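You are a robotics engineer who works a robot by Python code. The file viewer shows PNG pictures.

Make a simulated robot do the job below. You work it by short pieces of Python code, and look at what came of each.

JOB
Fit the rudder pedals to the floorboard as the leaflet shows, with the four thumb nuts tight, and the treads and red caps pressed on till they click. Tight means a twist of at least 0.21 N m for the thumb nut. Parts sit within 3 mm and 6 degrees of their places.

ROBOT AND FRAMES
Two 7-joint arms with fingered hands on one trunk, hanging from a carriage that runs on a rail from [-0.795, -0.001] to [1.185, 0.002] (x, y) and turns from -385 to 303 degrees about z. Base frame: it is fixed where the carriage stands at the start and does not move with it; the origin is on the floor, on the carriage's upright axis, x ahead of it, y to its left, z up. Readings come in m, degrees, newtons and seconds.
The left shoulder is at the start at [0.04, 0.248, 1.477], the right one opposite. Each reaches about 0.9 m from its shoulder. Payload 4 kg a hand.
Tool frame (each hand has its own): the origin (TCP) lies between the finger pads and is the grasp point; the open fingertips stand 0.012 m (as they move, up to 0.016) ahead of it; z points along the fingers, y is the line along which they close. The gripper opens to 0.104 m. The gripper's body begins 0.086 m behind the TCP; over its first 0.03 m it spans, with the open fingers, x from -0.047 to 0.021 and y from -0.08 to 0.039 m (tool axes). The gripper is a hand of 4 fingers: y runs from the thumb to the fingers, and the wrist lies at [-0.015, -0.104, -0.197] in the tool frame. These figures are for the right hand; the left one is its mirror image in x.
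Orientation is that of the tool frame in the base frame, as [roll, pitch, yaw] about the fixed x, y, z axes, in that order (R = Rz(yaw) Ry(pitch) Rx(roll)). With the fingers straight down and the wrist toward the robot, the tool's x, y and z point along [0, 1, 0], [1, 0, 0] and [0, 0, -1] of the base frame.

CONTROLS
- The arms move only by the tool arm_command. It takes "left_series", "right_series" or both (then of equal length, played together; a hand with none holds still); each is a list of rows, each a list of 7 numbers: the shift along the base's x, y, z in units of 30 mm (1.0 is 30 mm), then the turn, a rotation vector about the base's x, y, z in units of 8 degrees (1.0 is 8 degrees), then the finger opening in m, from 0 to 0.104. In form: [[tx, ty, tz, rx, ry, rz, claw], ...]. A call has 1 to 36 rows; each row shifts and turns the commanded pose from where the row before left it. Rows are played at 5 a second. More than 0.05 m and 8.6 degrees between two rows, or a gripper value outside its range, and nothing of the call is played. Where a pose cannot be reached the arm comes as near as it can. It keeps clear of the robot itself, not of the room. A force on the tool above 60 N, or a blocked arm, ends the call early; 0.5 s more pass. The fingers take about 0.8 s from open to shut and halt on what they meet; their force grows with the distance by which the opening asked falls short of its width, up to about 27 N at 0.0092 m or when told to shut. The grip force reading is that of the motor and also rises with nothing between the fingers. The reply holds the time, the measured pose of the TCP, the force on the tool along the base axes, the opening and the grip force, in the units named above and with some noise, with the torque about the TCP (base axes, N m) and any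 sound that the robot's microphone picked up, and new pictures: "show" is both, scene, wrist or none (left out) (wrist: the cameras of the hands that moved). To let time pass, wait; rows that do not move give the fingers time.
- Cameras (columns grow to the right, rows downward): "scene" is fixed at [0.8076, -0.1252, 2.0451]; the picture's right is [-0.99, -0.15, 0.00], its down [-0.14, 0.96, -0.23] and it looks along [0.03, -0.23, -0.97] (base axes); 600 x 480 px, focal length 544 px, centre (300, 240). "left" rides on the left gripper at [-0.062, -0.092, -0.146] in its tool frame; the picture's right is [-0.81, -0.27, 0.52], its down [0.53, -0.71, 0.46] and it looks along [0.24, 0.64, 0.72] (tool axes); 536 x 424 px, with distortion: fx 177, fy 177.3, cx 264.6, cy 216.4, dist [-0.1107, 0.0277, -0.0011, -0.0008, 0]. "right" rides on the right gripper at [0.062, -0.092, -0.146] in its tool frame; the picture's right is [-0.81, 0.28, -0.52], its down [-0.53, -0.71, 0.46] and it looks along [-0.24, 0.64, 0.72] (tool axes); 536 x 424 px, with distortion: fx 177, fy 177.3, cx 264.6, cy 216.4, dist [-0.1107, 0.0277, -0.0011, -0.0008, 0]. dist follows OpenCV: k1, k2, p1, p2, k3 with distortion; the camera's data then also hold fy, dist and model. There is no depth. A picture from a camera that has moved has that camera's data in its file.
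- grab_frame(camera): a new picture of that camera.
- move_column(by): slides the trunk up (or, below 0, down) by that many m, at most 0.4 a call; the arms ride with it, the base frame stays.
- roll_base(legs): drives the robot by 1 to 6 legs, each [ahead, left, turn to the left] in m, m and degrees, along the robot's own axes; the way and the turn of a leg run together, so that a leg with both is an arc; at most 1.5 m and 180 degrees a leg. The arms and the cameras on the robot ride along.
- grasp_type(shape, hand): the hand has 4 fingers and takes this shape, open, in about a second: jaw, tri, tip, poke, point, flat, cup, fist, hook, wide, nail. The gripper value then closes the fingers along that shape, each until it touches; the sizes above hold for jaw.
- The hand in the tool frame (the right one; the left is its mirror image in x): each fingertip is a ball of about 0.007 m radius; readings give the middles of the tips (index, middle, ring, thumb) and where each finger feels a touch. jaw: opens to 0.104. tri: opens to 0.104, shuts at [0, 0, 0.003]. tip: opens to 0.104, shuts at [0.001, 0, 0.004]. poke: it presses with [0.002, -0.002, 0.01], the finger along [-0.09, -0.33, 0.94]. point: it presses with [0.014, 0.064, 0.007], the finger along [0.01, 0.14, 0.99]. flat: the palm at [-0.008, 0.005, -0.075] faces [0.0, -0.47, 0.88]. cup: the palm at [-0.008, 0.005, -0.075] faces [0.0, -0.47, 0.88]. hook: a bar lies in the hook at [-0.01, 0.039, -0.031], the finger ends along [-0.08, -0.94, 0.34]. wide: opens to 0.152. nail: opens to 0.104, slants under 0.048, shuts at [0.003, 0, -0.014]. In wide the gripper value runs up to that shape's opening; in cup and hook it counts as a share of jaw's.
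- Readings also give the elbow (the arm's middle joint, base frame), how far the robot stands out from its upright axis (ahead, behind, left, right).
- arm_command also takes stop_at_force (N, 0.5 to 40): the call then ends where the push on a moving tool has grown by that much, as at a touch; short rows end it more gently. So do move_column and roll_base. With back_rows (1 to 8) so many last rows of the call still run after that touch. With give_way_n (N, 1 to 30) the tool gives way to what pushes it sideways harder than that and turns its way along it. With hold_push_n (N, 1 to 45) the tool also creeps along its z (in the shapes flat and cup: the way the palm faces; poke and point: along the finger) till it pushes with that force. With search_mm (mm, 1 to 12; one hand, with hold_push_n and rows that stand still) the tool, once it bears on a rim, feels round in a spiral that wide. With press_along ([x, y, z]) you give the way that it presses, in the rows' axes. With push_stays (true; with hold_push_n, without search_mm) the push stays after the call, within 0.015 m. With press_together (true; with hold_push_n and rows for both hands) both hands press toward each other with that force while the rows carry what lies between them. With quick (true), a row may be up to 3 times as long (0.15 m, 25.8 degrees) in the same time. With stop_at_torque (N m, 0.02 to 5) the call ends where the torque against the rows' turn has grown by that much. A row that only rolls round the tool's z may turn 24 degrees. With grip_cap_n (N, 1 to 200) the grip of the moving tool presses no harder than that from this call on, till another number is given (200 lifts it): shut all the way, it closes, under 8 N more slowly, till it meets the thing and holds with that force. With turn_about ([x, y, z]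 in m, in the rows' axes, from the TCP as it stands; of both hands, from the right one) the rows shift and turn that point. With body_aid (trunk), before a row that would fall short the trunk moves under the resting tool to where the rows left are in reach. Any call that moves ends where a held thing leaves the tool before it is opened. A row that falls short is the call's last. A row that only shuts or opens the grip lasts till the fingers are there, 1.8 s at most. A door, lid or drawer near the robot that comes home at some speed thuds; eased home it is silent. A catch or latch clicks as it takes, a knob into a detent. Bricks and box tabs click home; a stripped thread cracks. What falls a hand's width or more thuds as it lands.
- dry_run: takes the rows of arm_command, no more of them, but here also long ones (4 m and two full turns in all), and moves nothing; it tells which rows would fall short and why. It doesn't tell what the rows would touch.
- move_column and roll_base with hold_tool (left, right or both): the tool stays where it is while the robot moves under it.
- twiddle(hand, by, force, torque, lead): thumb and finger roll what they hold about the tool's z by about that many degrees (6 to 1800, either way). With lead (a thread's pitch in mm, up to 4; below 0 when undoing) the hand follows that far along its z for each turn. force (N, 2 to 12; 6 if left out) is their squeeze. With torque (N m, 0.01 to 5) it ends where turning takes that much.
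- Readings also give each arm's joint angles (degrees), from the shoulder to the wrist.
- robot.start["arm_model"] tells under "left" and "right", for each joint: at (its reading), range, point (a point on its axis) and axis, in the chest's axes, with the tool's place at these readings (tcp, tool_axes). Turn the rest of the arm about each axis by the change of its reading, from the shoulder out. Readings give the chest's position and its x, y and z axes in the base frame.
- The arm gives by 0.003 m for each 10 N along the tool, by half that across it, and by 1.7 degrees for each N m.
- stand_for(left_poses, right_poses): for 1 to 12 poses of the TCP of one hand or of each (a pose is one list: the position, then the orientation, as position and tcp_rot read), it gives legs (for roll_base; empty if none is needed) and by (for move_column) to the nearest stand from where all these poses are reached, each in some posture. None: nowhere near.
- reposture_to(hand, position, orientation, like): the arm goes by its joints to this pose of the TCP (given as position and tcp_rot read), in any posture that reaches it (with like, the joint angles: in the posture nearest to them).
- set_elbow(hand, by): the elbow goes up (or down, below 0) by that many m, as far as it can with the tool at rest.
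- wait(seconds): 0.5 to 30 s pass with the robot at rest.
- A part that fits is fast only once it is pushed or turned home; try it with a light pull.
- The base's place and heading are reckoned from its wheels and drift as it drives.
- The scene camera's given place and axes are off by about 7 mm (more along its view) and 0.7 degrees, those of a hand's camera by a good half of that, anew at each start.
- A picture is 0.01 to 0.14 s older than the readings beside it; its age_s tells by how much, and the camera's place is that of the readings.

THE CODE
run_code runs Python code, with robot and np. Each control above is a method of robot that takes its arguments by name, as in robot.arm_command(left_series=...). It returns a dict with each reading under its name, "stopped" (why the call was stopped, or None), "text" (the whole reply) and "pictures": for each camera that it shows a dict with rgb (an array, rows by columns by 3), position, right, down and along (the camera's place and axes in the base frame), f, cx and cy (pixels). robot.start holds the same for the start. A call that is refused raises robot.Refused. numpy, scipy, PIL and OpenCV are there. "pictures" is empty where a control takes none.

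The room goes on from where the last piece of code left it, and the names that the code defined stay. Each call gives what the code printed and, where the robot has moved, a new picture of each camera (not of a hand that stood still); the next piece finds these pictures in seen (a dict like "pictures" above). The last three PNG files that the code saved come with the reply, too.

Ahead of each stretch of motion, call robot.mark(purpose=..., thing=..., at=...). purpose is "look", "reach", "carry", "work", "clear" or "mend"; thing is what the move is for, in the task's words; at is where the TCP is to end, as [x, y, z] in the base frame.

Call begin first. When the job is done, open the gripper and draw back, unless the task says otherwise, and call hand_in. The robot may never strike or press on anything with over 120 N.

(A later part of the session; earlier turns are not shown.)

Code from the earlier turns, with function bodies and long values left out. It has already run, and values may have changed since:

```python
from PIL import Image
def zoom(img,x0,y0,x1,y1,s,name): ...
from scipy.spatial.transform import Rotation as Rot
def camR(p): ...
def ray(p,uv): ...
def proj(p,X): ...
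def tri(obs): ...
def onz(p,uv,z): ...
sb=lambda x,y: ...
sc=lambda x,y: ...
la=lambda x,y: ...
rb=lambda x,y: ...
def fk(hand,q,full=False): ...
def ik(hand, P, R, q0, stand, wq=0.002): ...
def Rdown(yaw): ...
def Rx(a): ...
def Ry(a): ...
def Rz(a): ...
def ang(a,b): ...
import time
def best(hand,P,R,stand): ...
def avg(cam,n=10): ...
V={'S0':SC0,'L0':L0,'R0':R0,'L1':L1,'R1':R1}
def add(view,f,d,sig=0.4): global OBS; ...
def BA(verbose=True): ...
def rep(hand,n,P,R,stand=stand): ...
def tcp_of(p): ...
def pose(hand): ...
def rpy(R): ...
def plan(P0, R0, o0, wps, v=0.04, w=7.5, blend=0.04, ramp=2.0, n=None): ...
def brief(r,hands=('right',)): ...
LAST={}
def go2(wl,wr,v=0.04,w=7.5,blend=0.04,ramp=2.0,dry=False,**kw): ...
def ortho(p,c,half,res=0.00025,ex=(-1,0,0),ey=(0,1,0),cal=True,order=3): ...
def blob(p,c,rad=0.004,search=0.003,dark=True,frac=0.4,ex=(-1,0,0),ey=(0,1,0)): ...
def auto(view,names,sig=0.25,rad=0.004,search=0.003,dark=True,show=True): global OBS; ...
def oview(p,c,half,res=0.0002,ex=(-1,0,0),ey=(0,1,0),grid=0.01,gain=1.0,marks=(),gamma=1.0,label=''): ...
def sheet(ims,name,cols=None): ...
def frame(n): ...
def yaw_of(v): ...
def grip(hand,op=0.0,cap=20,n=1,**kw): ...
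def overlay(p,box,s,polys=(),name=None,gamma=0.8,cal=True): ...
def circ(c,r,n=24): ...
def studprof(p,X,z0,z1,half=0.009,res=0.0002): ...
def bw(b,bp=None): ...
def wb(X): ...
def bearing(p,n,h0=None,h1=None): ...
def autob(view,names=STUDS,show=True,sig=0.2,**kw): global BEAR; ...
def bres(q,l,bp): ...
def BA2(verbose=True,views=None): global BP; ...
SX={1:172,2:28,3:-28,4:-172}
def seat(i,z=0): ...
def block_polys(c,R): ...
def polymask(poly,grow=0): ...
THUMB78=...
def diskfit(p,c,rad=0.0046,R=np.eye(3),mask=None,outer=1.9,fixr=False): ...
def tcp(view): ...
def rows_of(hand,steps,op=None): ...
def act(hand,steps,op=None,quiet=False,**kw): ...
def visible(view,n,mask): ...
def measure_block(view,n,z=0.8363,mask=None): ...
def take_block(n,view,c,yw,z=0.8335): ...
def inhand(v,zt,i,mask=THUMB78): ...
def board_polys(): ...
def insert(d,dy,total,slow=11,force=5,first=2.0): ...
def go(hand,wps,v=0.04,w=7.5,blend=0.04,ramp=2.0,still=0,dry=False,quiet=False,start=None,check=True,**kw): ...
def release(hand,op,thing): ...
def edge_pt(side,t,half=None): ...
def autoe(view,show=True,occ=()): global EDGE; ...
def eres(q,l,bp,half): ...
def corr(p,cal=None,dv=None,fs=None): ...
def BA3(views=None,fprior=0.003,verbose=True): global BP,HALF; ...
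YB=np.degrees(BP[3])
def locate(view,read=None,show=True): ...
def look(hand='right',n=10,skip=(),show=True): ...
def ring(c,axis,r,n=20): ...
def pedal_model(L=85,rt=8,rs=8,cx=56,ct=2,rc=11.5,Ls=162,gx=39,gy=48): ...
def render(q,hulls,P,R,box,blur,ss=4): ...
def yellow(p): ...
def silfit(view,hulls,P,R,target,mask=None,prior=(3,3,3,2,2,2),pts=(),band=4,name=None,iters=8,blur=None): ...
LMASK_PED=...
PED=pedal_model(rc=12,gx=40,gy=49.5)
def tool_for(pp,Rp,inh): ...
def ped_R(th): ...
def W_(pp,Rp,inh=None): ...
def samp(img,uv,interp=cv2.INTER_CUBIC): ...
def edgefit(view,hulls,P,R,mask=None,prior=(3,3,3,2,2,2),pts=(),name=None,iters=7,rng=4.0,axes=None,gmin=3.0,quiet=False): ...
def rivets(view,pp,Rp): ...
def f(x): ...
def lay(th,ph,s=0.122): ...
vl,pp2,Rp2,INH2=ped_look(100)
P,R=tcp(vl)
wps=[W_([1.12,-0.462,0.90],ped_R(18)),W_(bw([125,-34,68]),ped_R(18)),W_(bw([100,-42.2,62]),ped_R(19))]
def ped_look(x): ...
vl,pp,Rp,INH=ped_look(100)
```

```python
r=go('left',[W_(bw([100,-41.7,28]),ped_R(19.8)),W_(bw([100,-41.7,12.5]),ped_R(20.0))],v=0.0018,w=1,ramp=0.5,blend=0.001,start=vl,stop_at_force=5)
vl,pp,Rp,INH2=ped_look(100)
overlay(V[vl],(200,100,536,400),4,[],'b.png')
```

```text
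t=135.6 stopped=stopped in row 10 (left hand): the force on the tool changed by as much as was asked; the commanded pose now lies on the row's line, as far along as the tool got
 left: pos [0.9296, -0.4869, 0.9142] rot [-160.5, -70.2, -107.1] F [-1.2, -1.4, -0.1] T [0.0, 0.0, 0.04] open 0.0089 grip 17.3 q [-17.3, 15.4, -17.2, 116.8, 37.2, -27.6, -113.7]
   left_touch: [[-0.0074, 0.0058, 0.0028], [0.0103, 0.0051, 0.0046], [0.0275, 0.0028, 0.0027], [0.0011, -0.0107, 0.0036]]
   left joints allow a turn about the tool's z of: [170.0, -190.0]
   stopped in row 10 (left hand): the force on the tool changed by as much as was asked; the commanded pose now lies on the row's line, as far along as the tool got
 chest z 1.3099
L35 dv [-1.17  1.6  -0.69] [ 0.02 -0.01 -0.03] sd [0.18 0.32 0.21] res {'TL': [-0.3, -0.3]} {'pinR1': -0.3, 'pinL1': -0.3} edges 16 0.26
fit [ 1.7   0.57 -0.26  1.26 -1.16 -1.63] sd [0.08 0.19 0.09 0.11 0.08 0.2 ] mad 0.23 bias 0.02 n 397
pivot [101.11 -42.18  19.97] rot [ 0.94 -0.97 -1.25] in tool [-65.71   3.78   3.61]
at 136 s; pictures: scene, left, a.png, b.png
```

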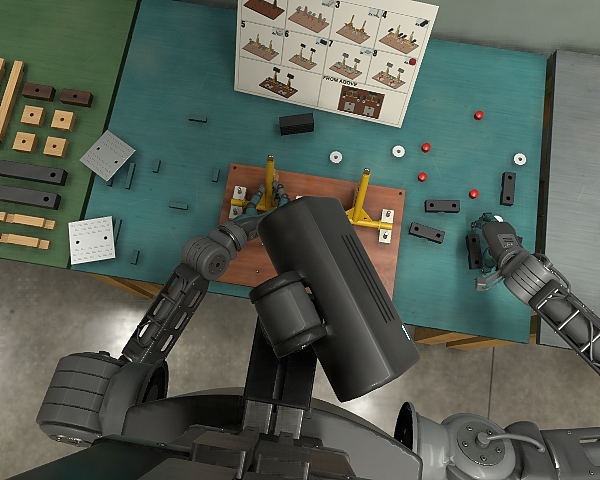

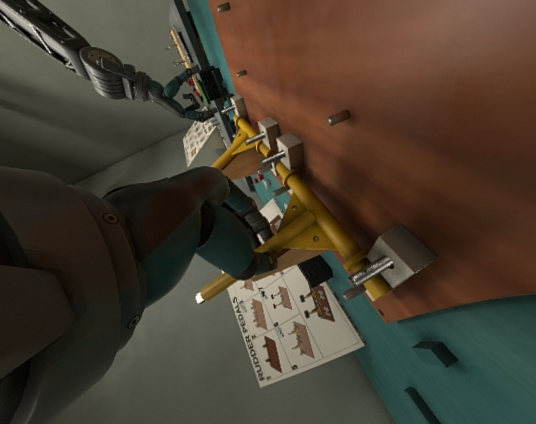

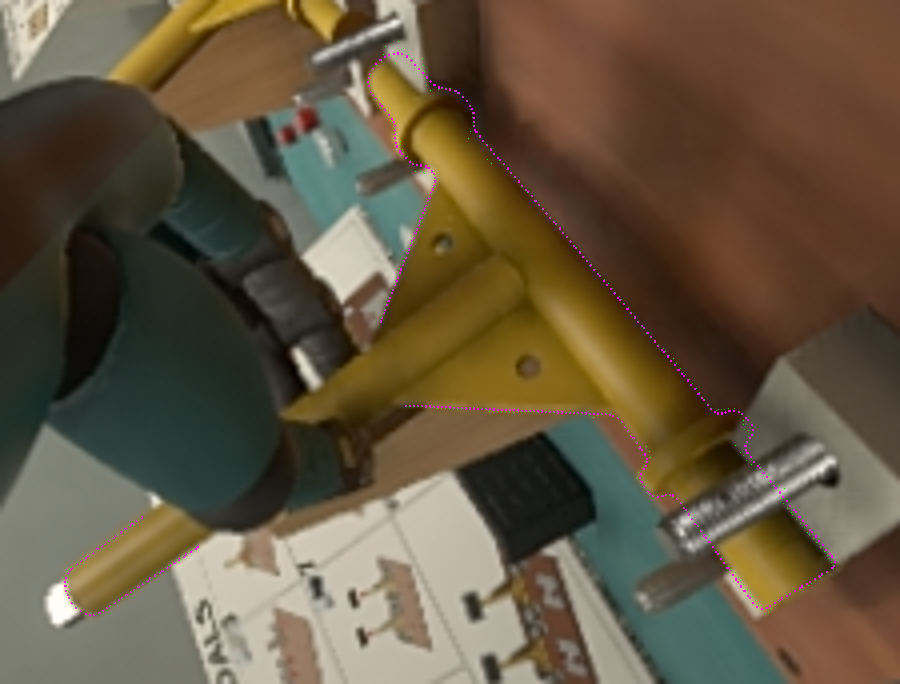

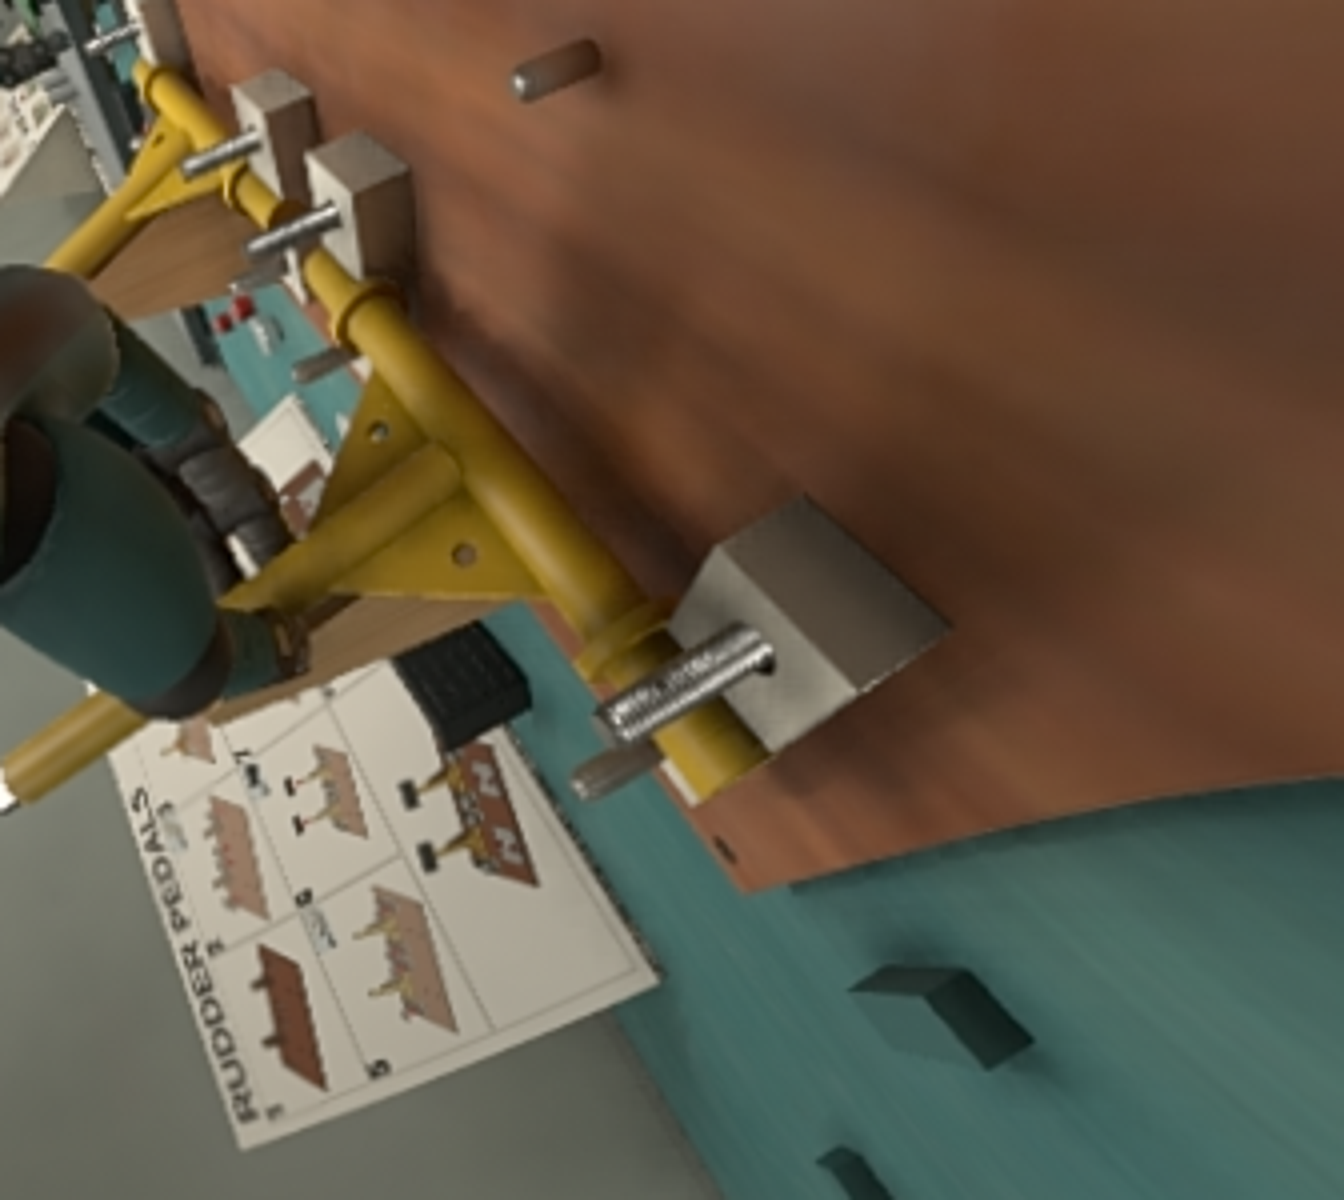

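```python
def box_h(lo,hi,nseg=1,ax=1):
    out=[]; e=np.linspace(lo[ax],hi[ax],nseg+1)
    for a,b in zip(e[:-1],e[1:]):
        l=list(lo);h=list(hi); l[ax]=a;h[ax]=b
        out.append(np.array([[x,y,z] for x in (l[0],h[0]) for y in (l[1],h[1]) for z in (l[2],h[2])])/1000)
    return out
def line(a,b,n=10): return np.linspace(a,b,n)
def saddle_polys(x,y=-42.2):
    L=[]
    for s_ in (1,-1):
        L+=[bw(line([x+13*s_,y+39,16],[x+13*s_,y+8.5,16])),bw(line([x+13*s_,y-39,16],[x+13*s_,y-8.5,16])),bw(line([x+13*s_,y+39,16],[x+13*s_,y+39,0]))]
    L+=[bw(line([x-13,y+a,z],[x+13,y+a,z])) for a,z in ((39,16),(39,0),(8.5,16),(-8.5,16),(-39,16))]
    return L
ims=[]
for vv in ('L34',vl):
    ims.append(overlay(V[vv],(335,215,445,315),8,saddle_polys(172)+[circ(bw([172,-16.2,16]),0.004),circ(bw([172,-16.2,43.8]),0.004)]))
for vv in ('L34',vl):
    ims.append(overlay(V[vv],(250,110,340,205),8,saddle_polys(28)))
sheet(ims,'a.png',2)
```

```text
at 136 s; pictures: a.png
```

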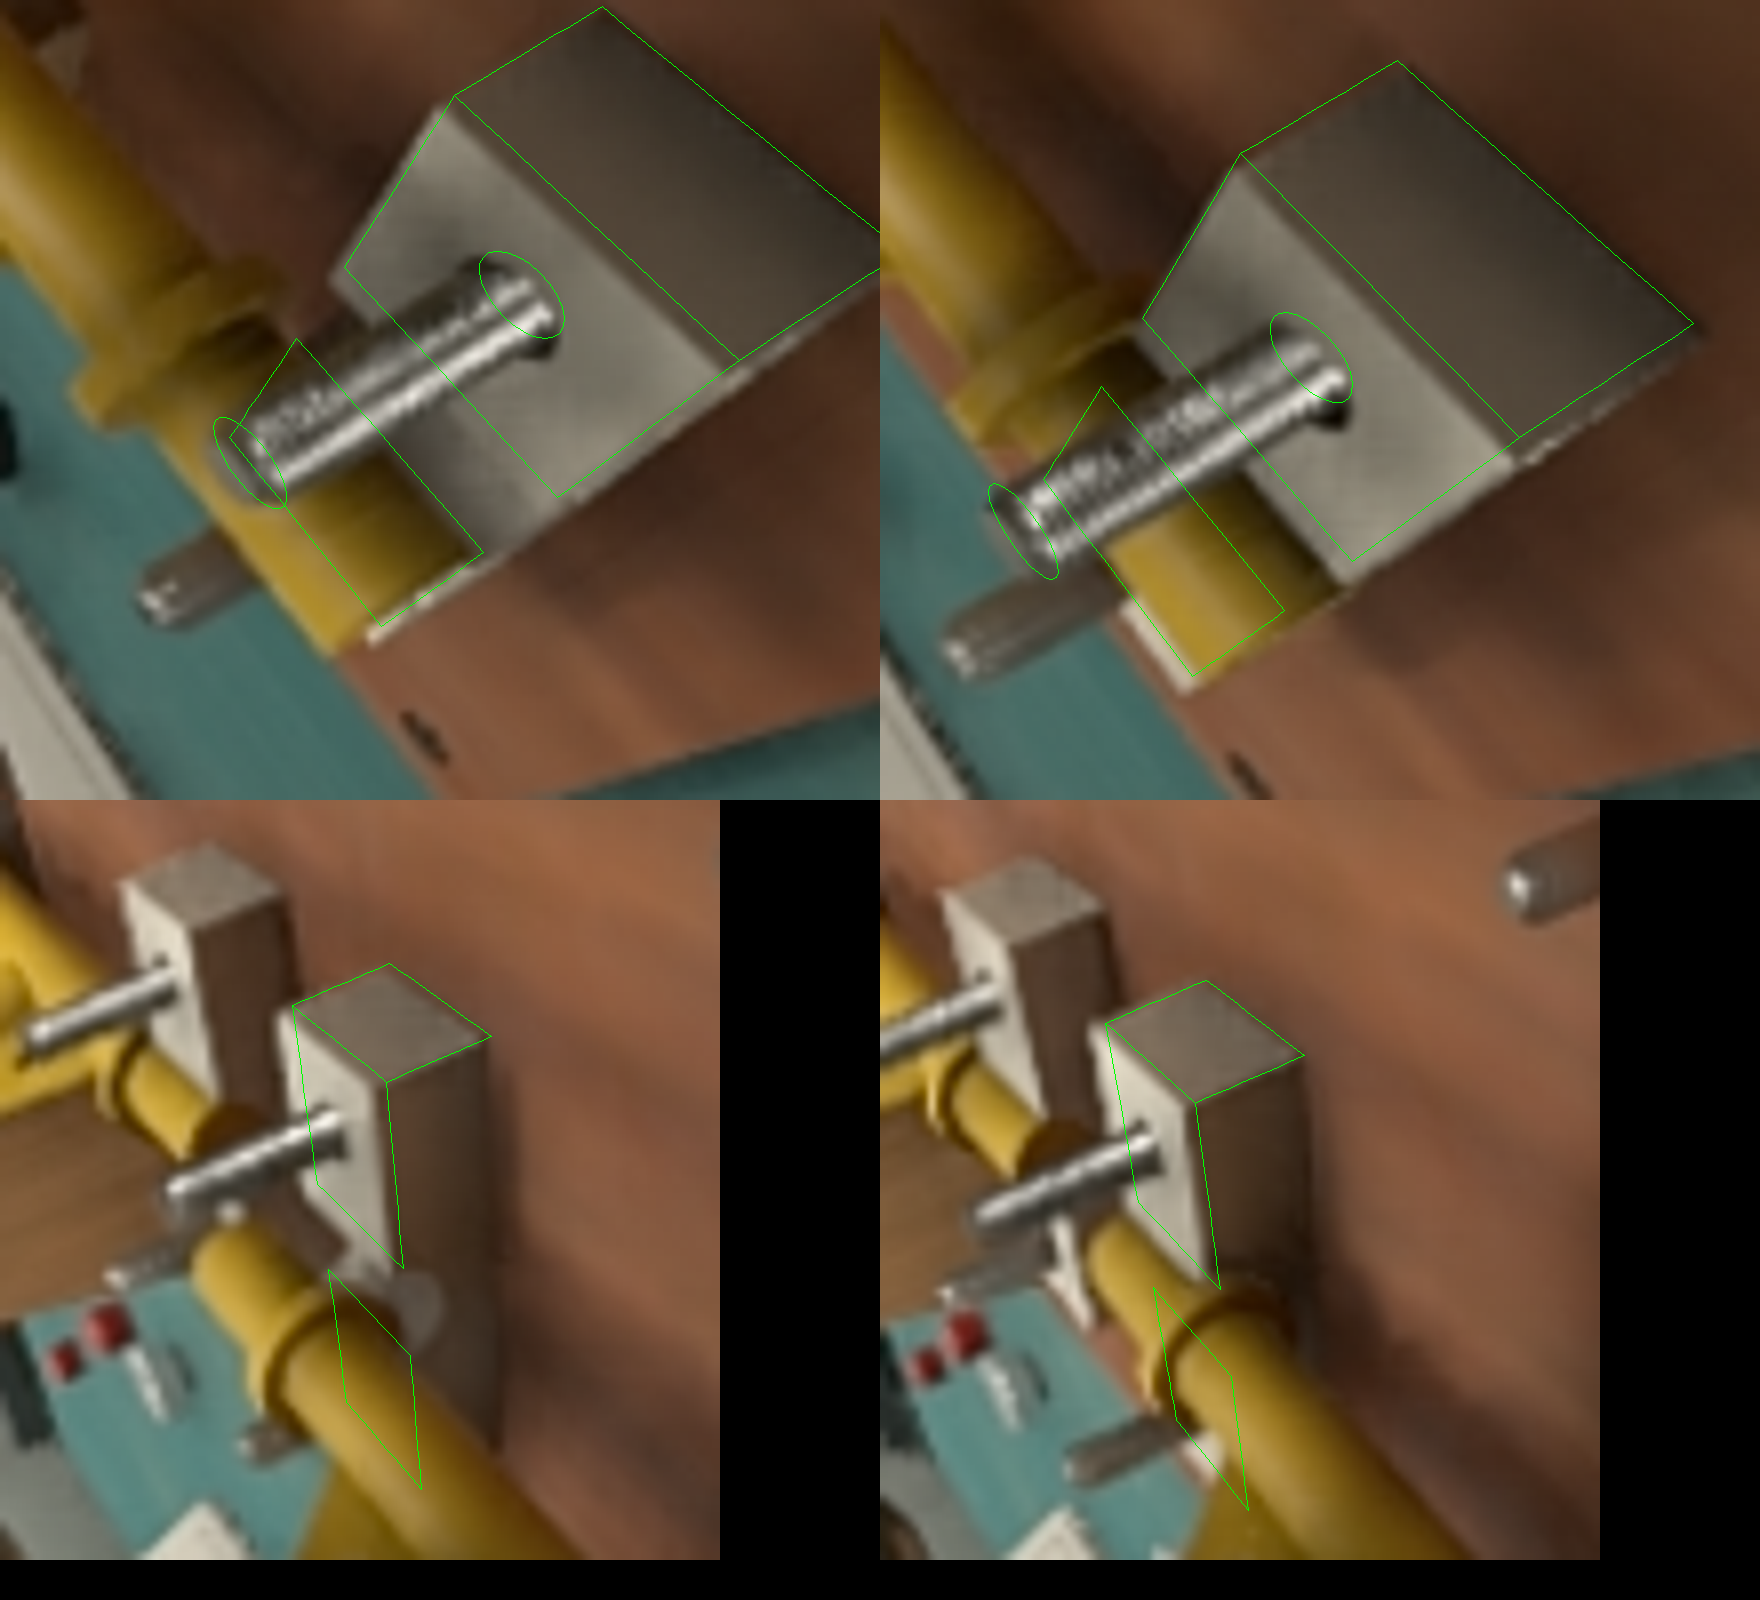

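```python
r=act('left',[(-0.8,0.3,0),(-0.8,0.3,-0.3),(0,0,-1.2),(0,0,-1.2),(0,0,-1.2),(0,0,-1.2),(0,0,-1.2),(0,0,-1.0)],stop_at_force=6)
INH=INH2
vl,pp,Rp,INH2=ped_look(100)
overlay(V[vl],(200,100,536,400),4,[],'b.png')
```

```text
t=137.6 stopped=stopped in row 7 (left hand): the force on the tool changed by as much as was asked; the commanded pose now lies on the row's line, as far along as the tool got
 left: pos [0.9293, -0.4863, 0.9124] rot [-160.0, -70.3, -107.6] F [-0.8, -1.1, 0.7] T [-0.01, 0.0, 0.02] open 0.0087 grip 17.1 q [-17.3, 15.7, -17.5, 116.4, 37.2, -27.0, -113.7]
   left_touch: [[-0.0067, 0.0056, 0.0024], [0.0097, 0.005, 0.0027], [0.027, 0.0018, 0.0006], [0.0017, -0.0096, 0.0045]]
   left joints allow a turn about the tool's z of: [170.0, -190.0]
   stopped in row 7 (left hand): the force on the tool changed by as much as was asked; the commanded pose now lies on the row's line, as far along as the tool got
 chest z 1.3099
L36 dv [-0.51  0.99 -0.35] [ 0.06  0.01 -0.05] sd [0.19 0.33 0.3 ] res {'TL': [-0.3, -0.6]} {'pinR1': -0.1, 'pinL1': -0.1} edges 16 0.28
fit [-1.21 -0.7   0.24 -0.73  1.47 -0.44] sd [0.11 0.31 0.15 0.16 0.12 0.28] mad 0.26 bias -0.01 n 393
pivot [ 99.94 -42.13  17.61] rot [ 0.23  0.17 -1.78] in tool [-65.13   4.96   4.13]
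at 138 s; pictures: scene, a.png, b.png
```

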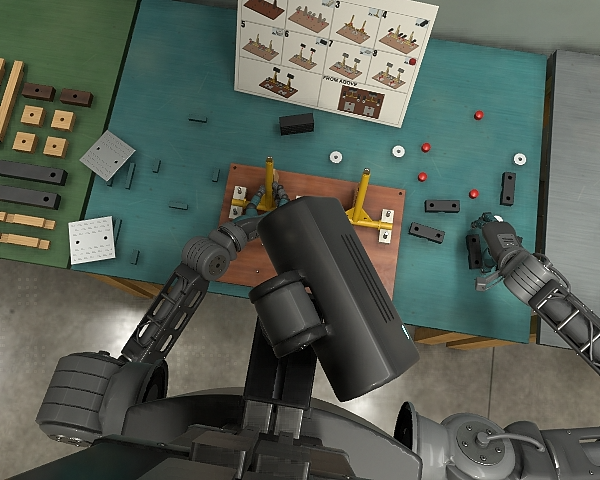

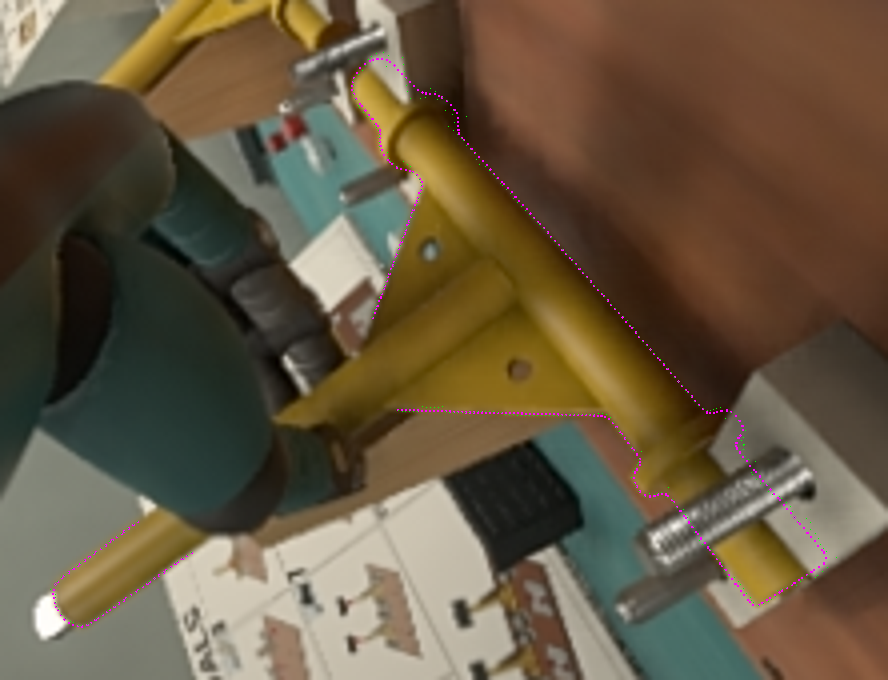

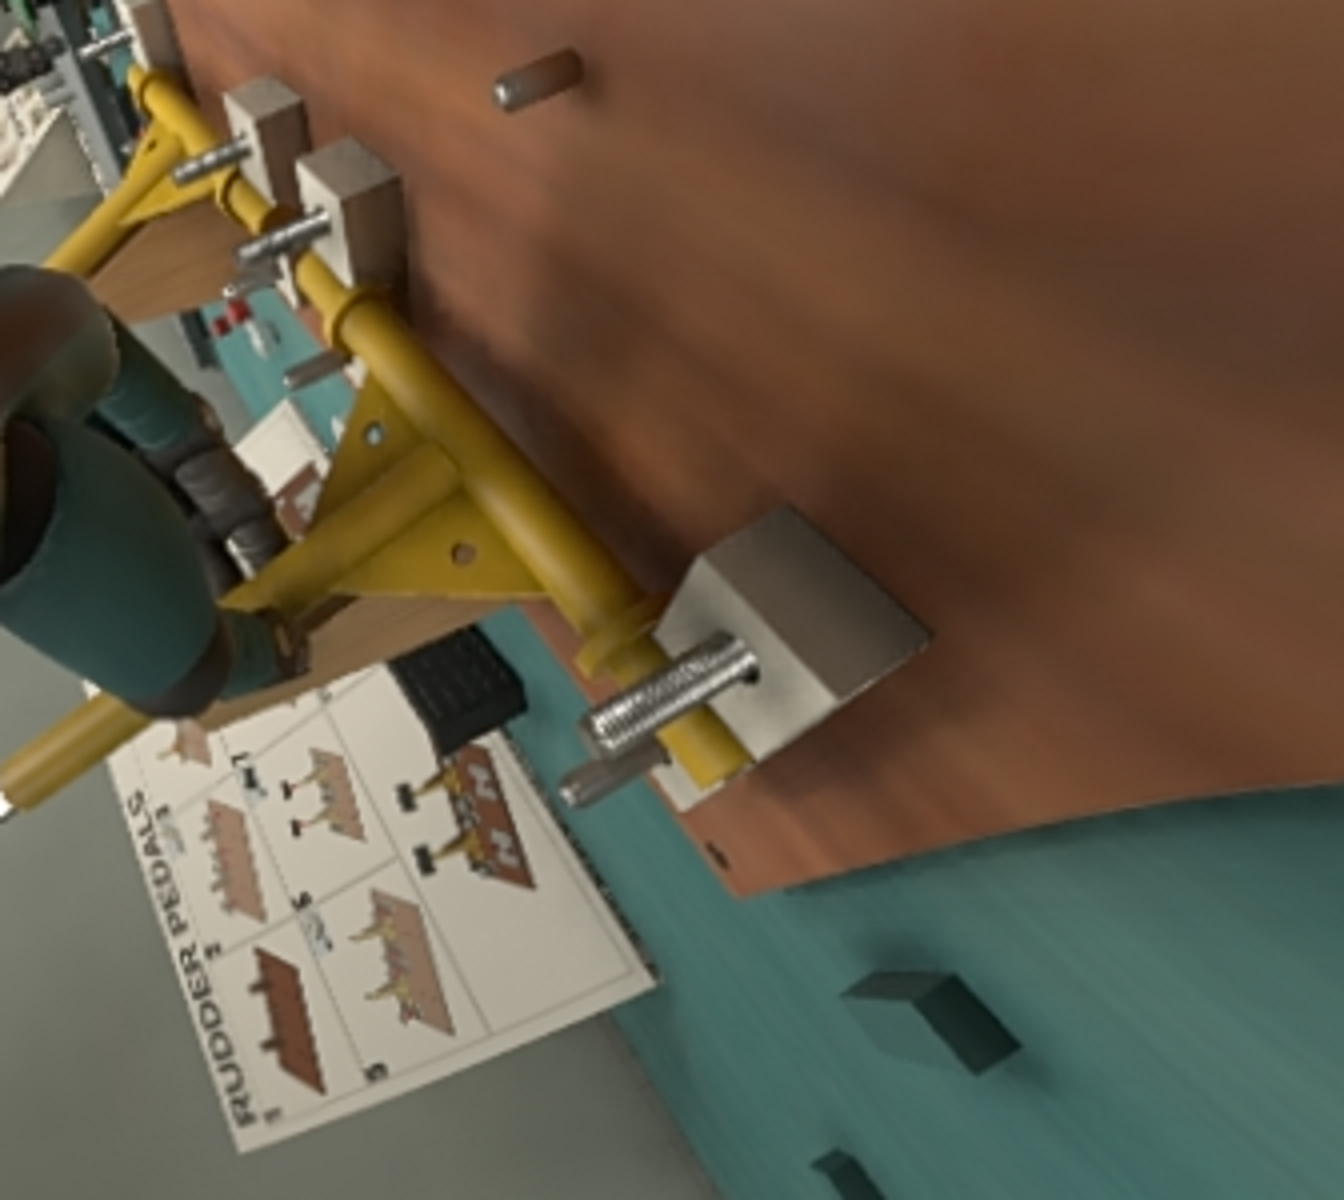

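```python
release('left',0.04,'second yellow pedal arm')
V['Lrel2']=avg('left',6)
P,R=pose('left')
robot.mark(purpose='clear',thing='second yellow pedal arm',at=[1.22,-0.43,0.96])
r=go('left',[(P-0.06*R[:,2]+[0.005,0,0],None,None),([1.06,-0.41,0.96],Rx(-45)@Rdown(-92),0.104),([1.22,-0.43,0.96],Rdown(-90),None)],v=0.04,w=7,blend=0.03)
vl=look('left'); vr=look('right',skip=['b3a','b3b'])
a,b=measure_block(vr,'b3',0.8368,THUMB78); print(np.linalg.norm(a-b),(a+b)/2,yaw_of(a-b),tcp(vr)[0])
overlay(V['Lrel2'],(150,100,486,400),4,[],'b.png')
```

```text
released [0.9295, -0.4863, 0.9116] 0.0393 [-0.2, 0.2, 0.2] []
t=142.2 stopped=None
 left: pos [1.2185, -0.4288, 0.9598] rot [179.6, 0.0, -90.1] F [0.6, -0.1, -0.1] T [0.02, -0.02, -0.01] open 0.0968 grip 0.1 q [6.6, 51.8, 0.1, 95.2, 89.9, -95.4, -80.8]
   left joints allow a turn about the tool's z of: [110.0, -200.0]
 chest z 1.31
L37 dv [-0.07  0.28  0.4 ] [ 0. -0. -0.] sd [0.43 0.31 0.44] res {'BL': [0.1, -0.0]} {} edges 5 0.12
R38 dv [0.62 0.13 0.75] [-0.01 -0.01 -0.  ] sd [0.22 0.31 0.33] res {'b1a': [-0.1, 0.0], 'b2a': [-0.0, -0.1], 'b1b': [-0.1, 0.1], 'b2b': [0.0, -0.0], 'TR': [0.1, 0.1]} {} edges 5 0.3
b3a [-0.2 -0.6] [  9.31 -23.63   0.08]
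b3b [ 0.2 -0.3] [  9.38 -21.82   0.09]
0.052130933084963985 [ 0.4492 -0.4462  0.8368] 11.544911677248303 [ 0.4492 -0.4444  0.8762]
at 150 s; pictures: scene, left, b.png
```

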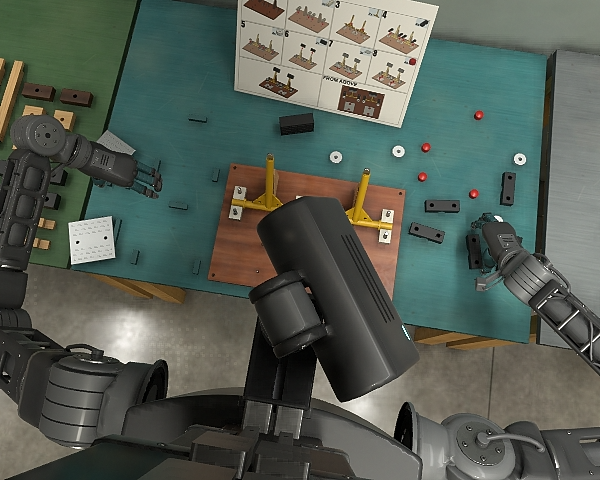

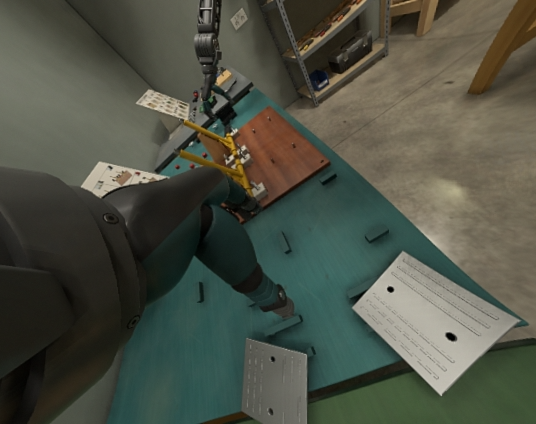

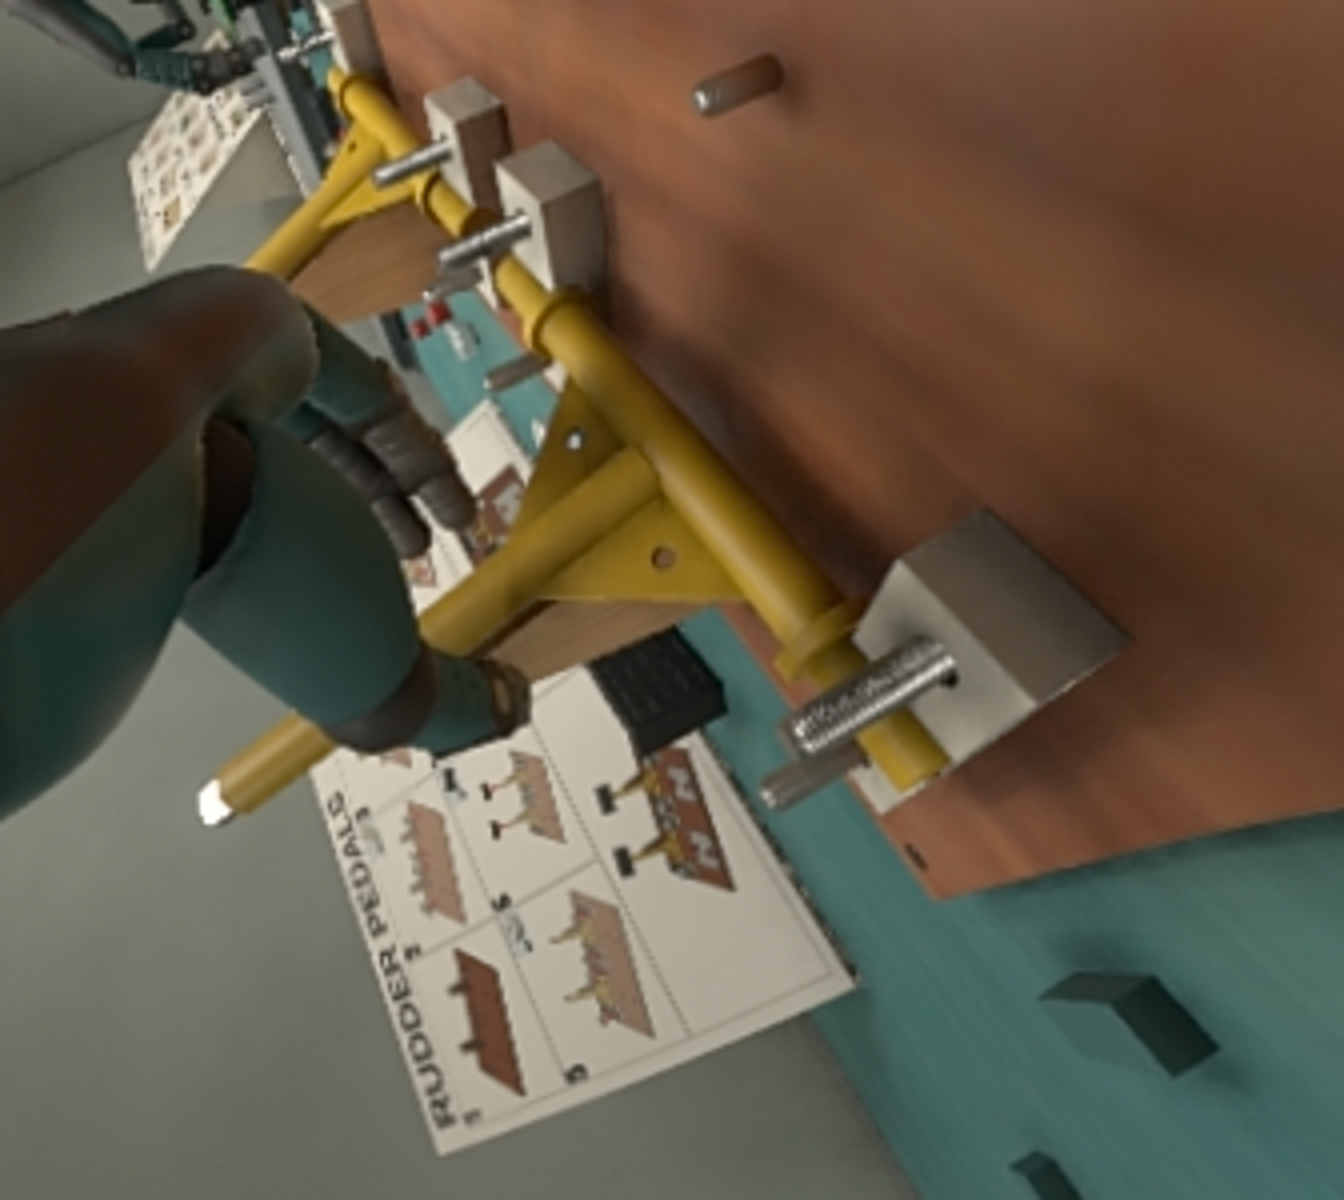

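```python
c=(a+b)/2
robot.mark(purpose='reach',thing='first black clamp block',at=[c[0],c[1],0.834])
zt=take_block('b3',vr,c,11.8,0.8342)+0.0005; print(zt)
P,R=pose('right'); s=seat(4)
robot.mark(purpose='carry',thing='first black clamp block',at=[s[0],s[1],0.861])
r=go('right',[(P+[0.01,0,0.06],None,None),([0.62,s[1]+0.003,0.903],Rdown(YB),None),([s[0],s[1],0.901],None,None),([s[0],s[1],0.891],None,None)],v=0.035,blend=0.025)
v=look(n=20); d,dy,h=inhand(v,zt,4)
overlay(V[v],(0,100,370,400),4,board_polys(),'b.png')
```

```text
t=153.6 stopped=None
 right: pos [0.4495, -0.4462, 0.8335] rot [179.9, 0.2, 12.0] F [0.1, 0.5, 0.8] T [0.0, 0.01, 0.01] open 0.0883 grip 0.1 q [46.7, 78.0, -88.7, 108.3, 26.7, -25.6, 57.0]
   right joints allow a turn about the tool's z of: [150.0, -10.0]
 chest z 1.31
t=154.9 stopped=None
 right: pos [0.4496, -0.4462, 0.8336] rot [179.8, 0.2, 12.0] F [-0.3, 0.8, -0.5] T [0.01, -0.02, 0.01] open 0.0751 grip 18.0 q [46.7, 78.0, -88.7, 108.3, 26.7, -25.6, 57.0]
   left_mean force: [-0.1, -0.11, -0.04]
   right_mean force: [-0.25, -0.01, -0.02]
   right_touch: [[0.0075, 0.0397, 0.0048], [-0.0085, 0.0392, 0.0038], -, [-0.0006, -0.0388, 0.0036]]
   right joints allow a turn about the tool's z of: [150.0, -10.0]
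 chest z 1.31
[[0.0084, 0.0432, 0.0036], [-0.008, 0.0427, 0.0039], [-0.0254, -0.0069, -0.0608], [-0.0002, -0.0441, 0.0026]]
0.0032000000000000357
t=158.7 stopped=None
 right: pos [0.6589, -0.4686, 0.8901] rot [-179.8, -0.2, -0.1] F [0.0, -0.3, 0.1] T [-0.01, 0.0, -0.02] open 0.0757 grip 18.1 q [50.8, 52.2, -84.3, 118.2, 19.9, -68.1, 78.7]
   right_touch: [[0.0075, 0.0382, 0.0043], [-0.0079, 0.0396, 0.0039], -, [0.0001, -0.0388, 0.0036]]
   right joints allow a turn about the tool's z of: [110.0, -230.0]
 chest z 1.3092
R39 dv [ 0.56  0.75 -0.54] [-0.01 -0.01 -0.02] sd [0.29 0.38 0.41] res {'b1b': [-0.1, 0.3]} {} edges 13 0.08
in tool [([-0.3, 26.04, -3.2], [9.34, -13.13, 0.14]), ([3.0, -23.68, -3.2], [3.13, 18.13, 0.07])] spacing 49.83
holes on board [-172.94  -68.35   63.4 ] [-169.61  -18.64   63.6 ] -> shift [-0.72  1.29] turn 3.83 tcp [ 0.659  -0.4688  0.8909] [-179.78   -0.2     0.05]
at 168 s; pictures: scene, right, a.png, b.png
```

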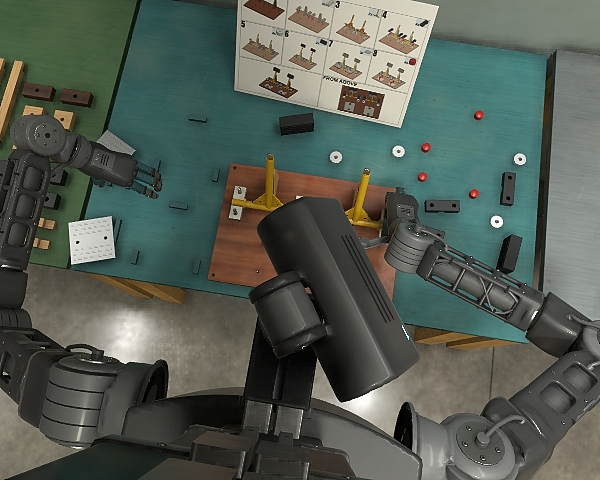

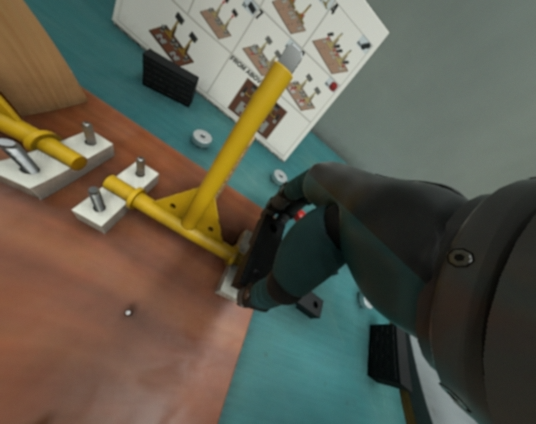

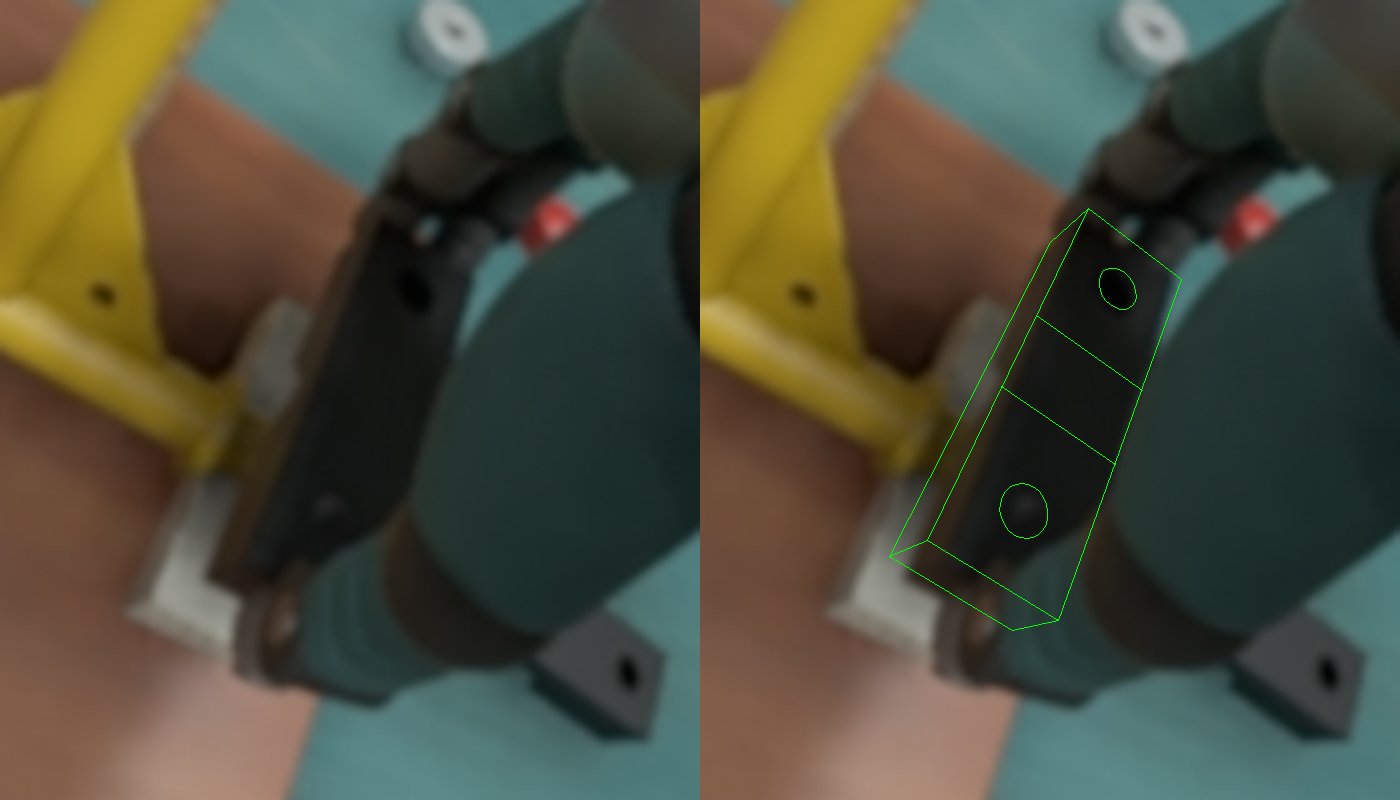

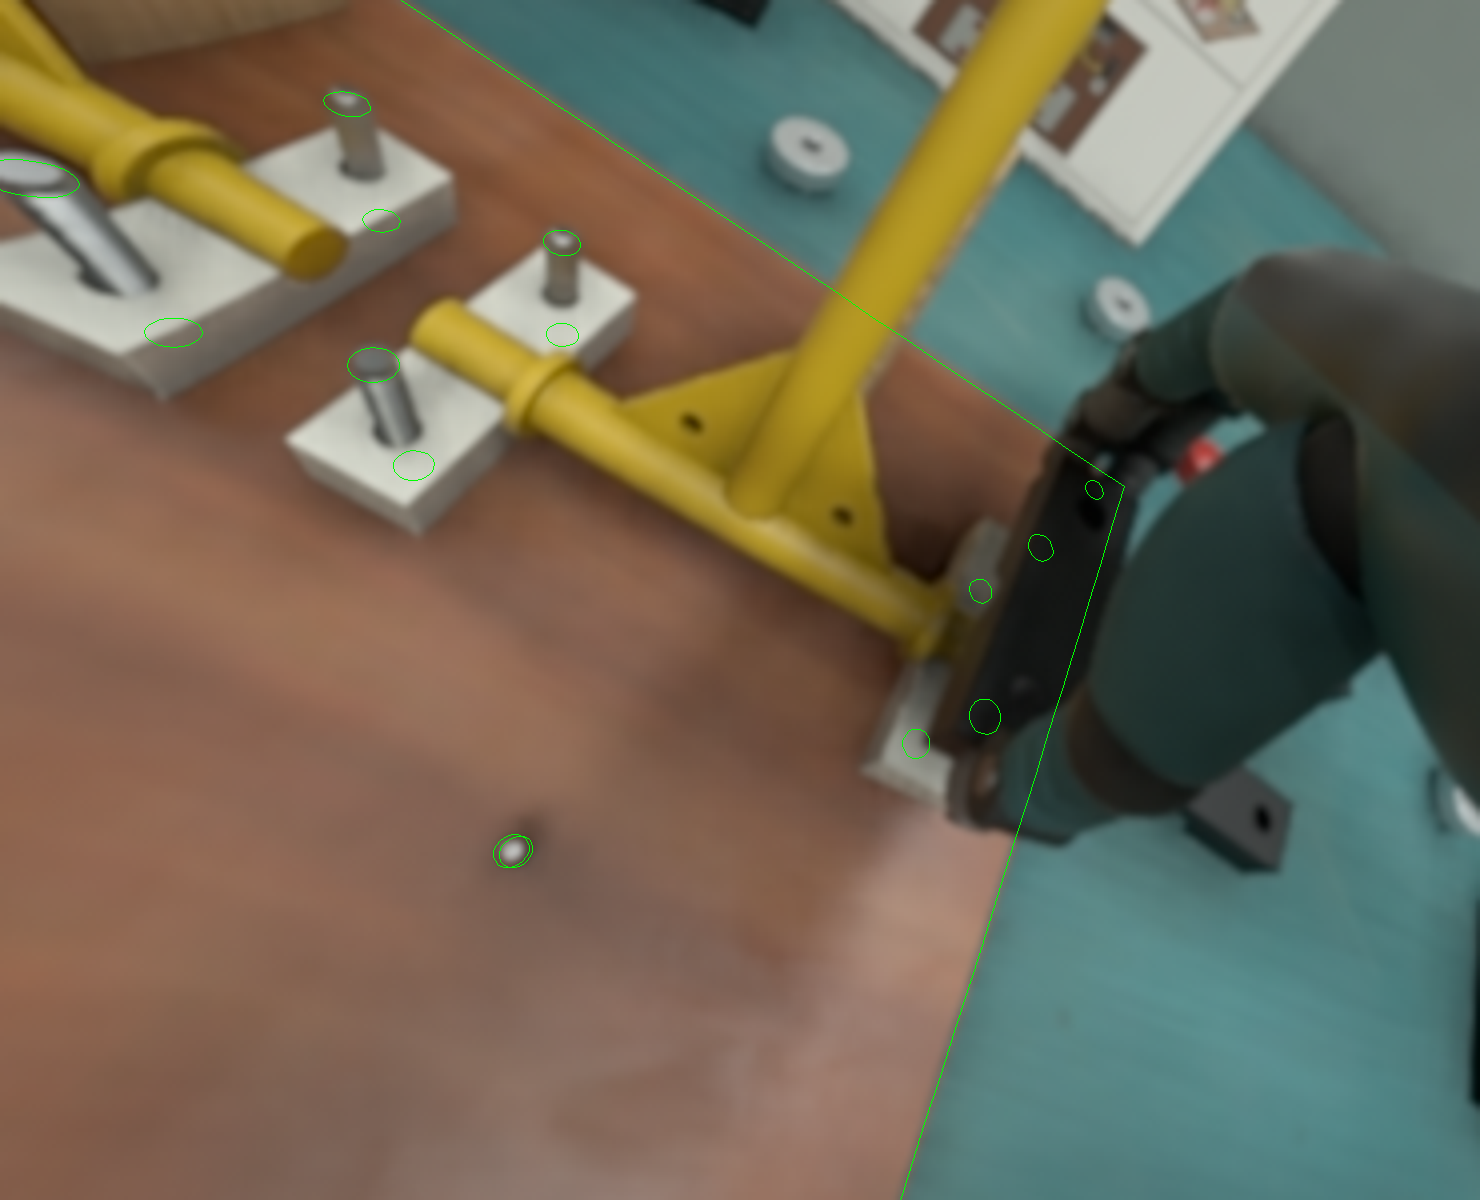

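```python
BLK=box_h((-13,-39,0),(13,-8.5,16),2)+box_h((-13,8.5,0),(13,39,16),2)+box_h((-13,-8.5,0),(13,8.5,7.5))
MBLK=polymask([(190+x/5,170+y/5) for x,y in [(235,800),(235,585),(300,560),(360,530),(405,490),(420,420),(455,340),(475,262),(420,240),(385,205),(352,235),(330,200),(400,100),(900,100),(900,850)]],1.0)
def inhand_b(v,zt,i,rel=0.0):
    P,R=tcp(v)
    h=diskfit(V[v],P+R@[0,0.0255,-zt],R=R,mask=THUMB78,outer=1.7,fixr=True); print('far hole',np.round(R.T@(h[0]-P)*1000,2),np.round(h[1:],2))
    R0_=Rz(rel)@R; c0=h[0]-R0_@[0,0.026,0]
    c1,R1_=edgefit(v,BLK,c0,R0_,MBLK,prior=(1,1,0.4,0.5,0.5,1.0),pts=[(np.array([0,0.026,0]),proj(corr(V[v]),h[0]))],name='a.png',rng=2,gmin=1.5)
    for nm,(c_,R_) in (('hole+grasp',(c0,R0_)),('edges',(c1,R1_))):
        m=wb(c_); dy=YB-rpy(R_)[2]; d=np.array([SX[i],-42.2])-m[:2]
        print(nm,'centre in tool',np.round(R.T@(c_-P)*1000,2),'shift',d.round(2),'turn',round(dy,2),'top',m[2].round(1))
    print('tcp',P,rpy(R))
inhand_b(v,zt,4,-0.25)
a1=robot.grab_frame(camera='left'); time.sleep(0.5); a2=robot.grab_frame(camera='left')
print(a1['pictures']['left']['position'],a2['pictures']['left']['position'],a1['text'],a2['text'],a1['taken'],a2['taken'])
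print(LAST['r']['left_opening'],LAST['r']['left_fingertips'],LAST['r']['left_gripper_force'])
A=avg('left',6)['rgb']; D=np.abs(A-V[vl]['rgb']).max(2); Image.fromarray(np.clip(np.concatenate([A,np.repeat(D[...,None],3,2)*5],1),0,255).astype(np.uint8)).save('b.png')
```

```text
far hole [-0.47 25.79 -3.2 ] [  9.2  -13.55   0.12]
fit [ 0.39  0.19  0.12  0.07 -0.38 -0.27] sd [0.14 0.23 0.32 0.42 0.41 0.21] mad 0.2 bias 0.07 n 81
hole+grasp centre in tool [-0.35 -0.21 -3.2 ] shift [ 0.98 -0.1 ] turn 0.29 top 63.5
edges centre in tool [ 0.04 -0.39 -3.32] shift [ 0.58 -0.28] turn 0.56 top 63.6
tcp [ 0.659  -0.4688  0.8909] [-179.78   -0.2     0.05]
[ 1.3118 -0.3671  1.1046] [ 1.3118 -0.3671  1.1045] taken taken  
0.0968 [[-0.0068, 0.0578, 0.0026], [0.0109, 0.0596, 0.0039], [0.0272, 0.0593, 0.0006], [0.0005, -0.0597, 0.0007]] 0.0
at 173 s; pictures: a.png, b.png
```

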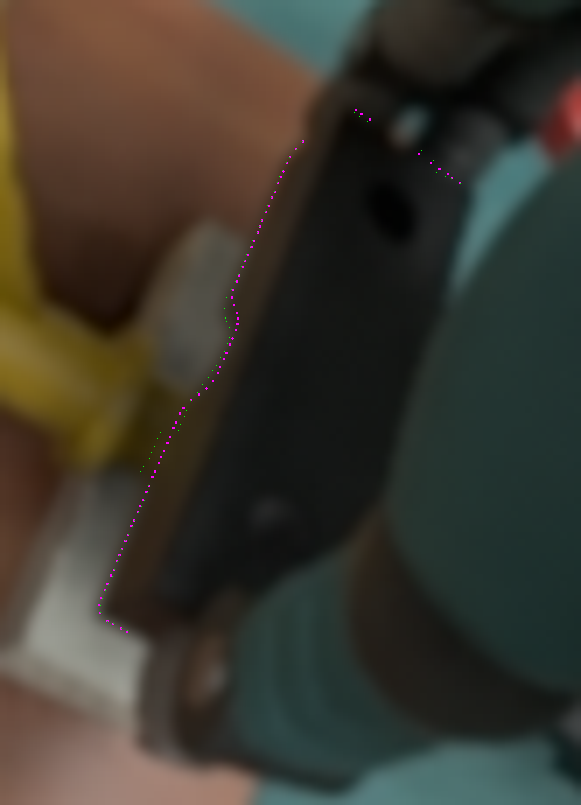

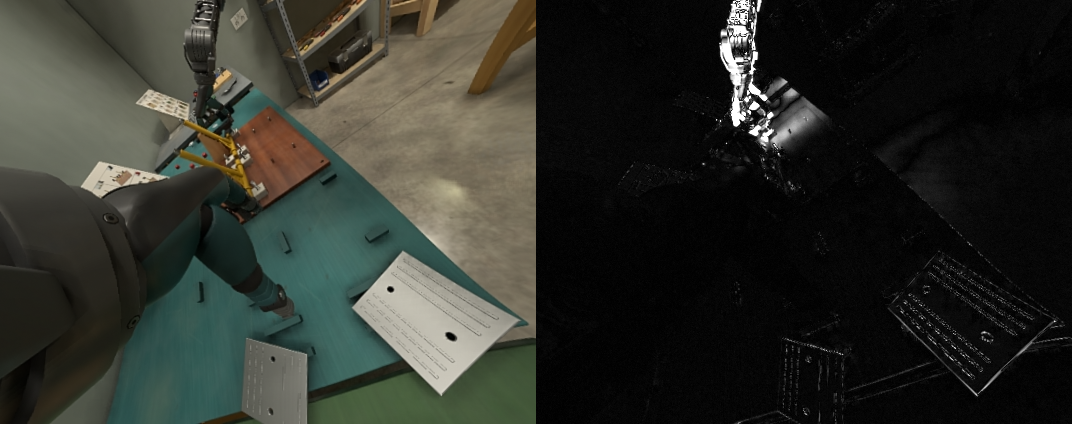

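```python
s=seat(4)
robot.mark(purpose='carry',thing='first black clamp block',at=[s[0],s[1],0.861])
r=insert((0.7,-0.1),0.35,29.6,first=1.5)
```

```text
t=177.0 stopped=stopped in row 17 (right hand): the force on the tool changed by as much as was asked; the commanded pose now lies on the row's line, as far along as the tool got
 right: pos [0.6594, -0.4698, 0.8627] rot [179.9, -0.2, 0.5] F [-0.1, -1.1, 0.0] T [-0.06, 0.0, 0.01] open 0.0724 grip 18.2 q [49.3, 51.0, -86.4, 115.0, 16.5, -64.9, 80.2]
   right_touch: [[0.0079, 0.0387, 0.0037], [-0.0078, 0.0381, 0.0039], -, [-0.0003, -0.0386, 0.0033]]
   right joints allow a turn about the tool's z of: [110.0, -50.0]
   stopped in row 17 (right hand): the force on the tool changed by as much as was asked; the commanded pose now lies on the row's line, as far along as the tool got
 chest z 1.3095
at 177 s; pictures: scene, right
```

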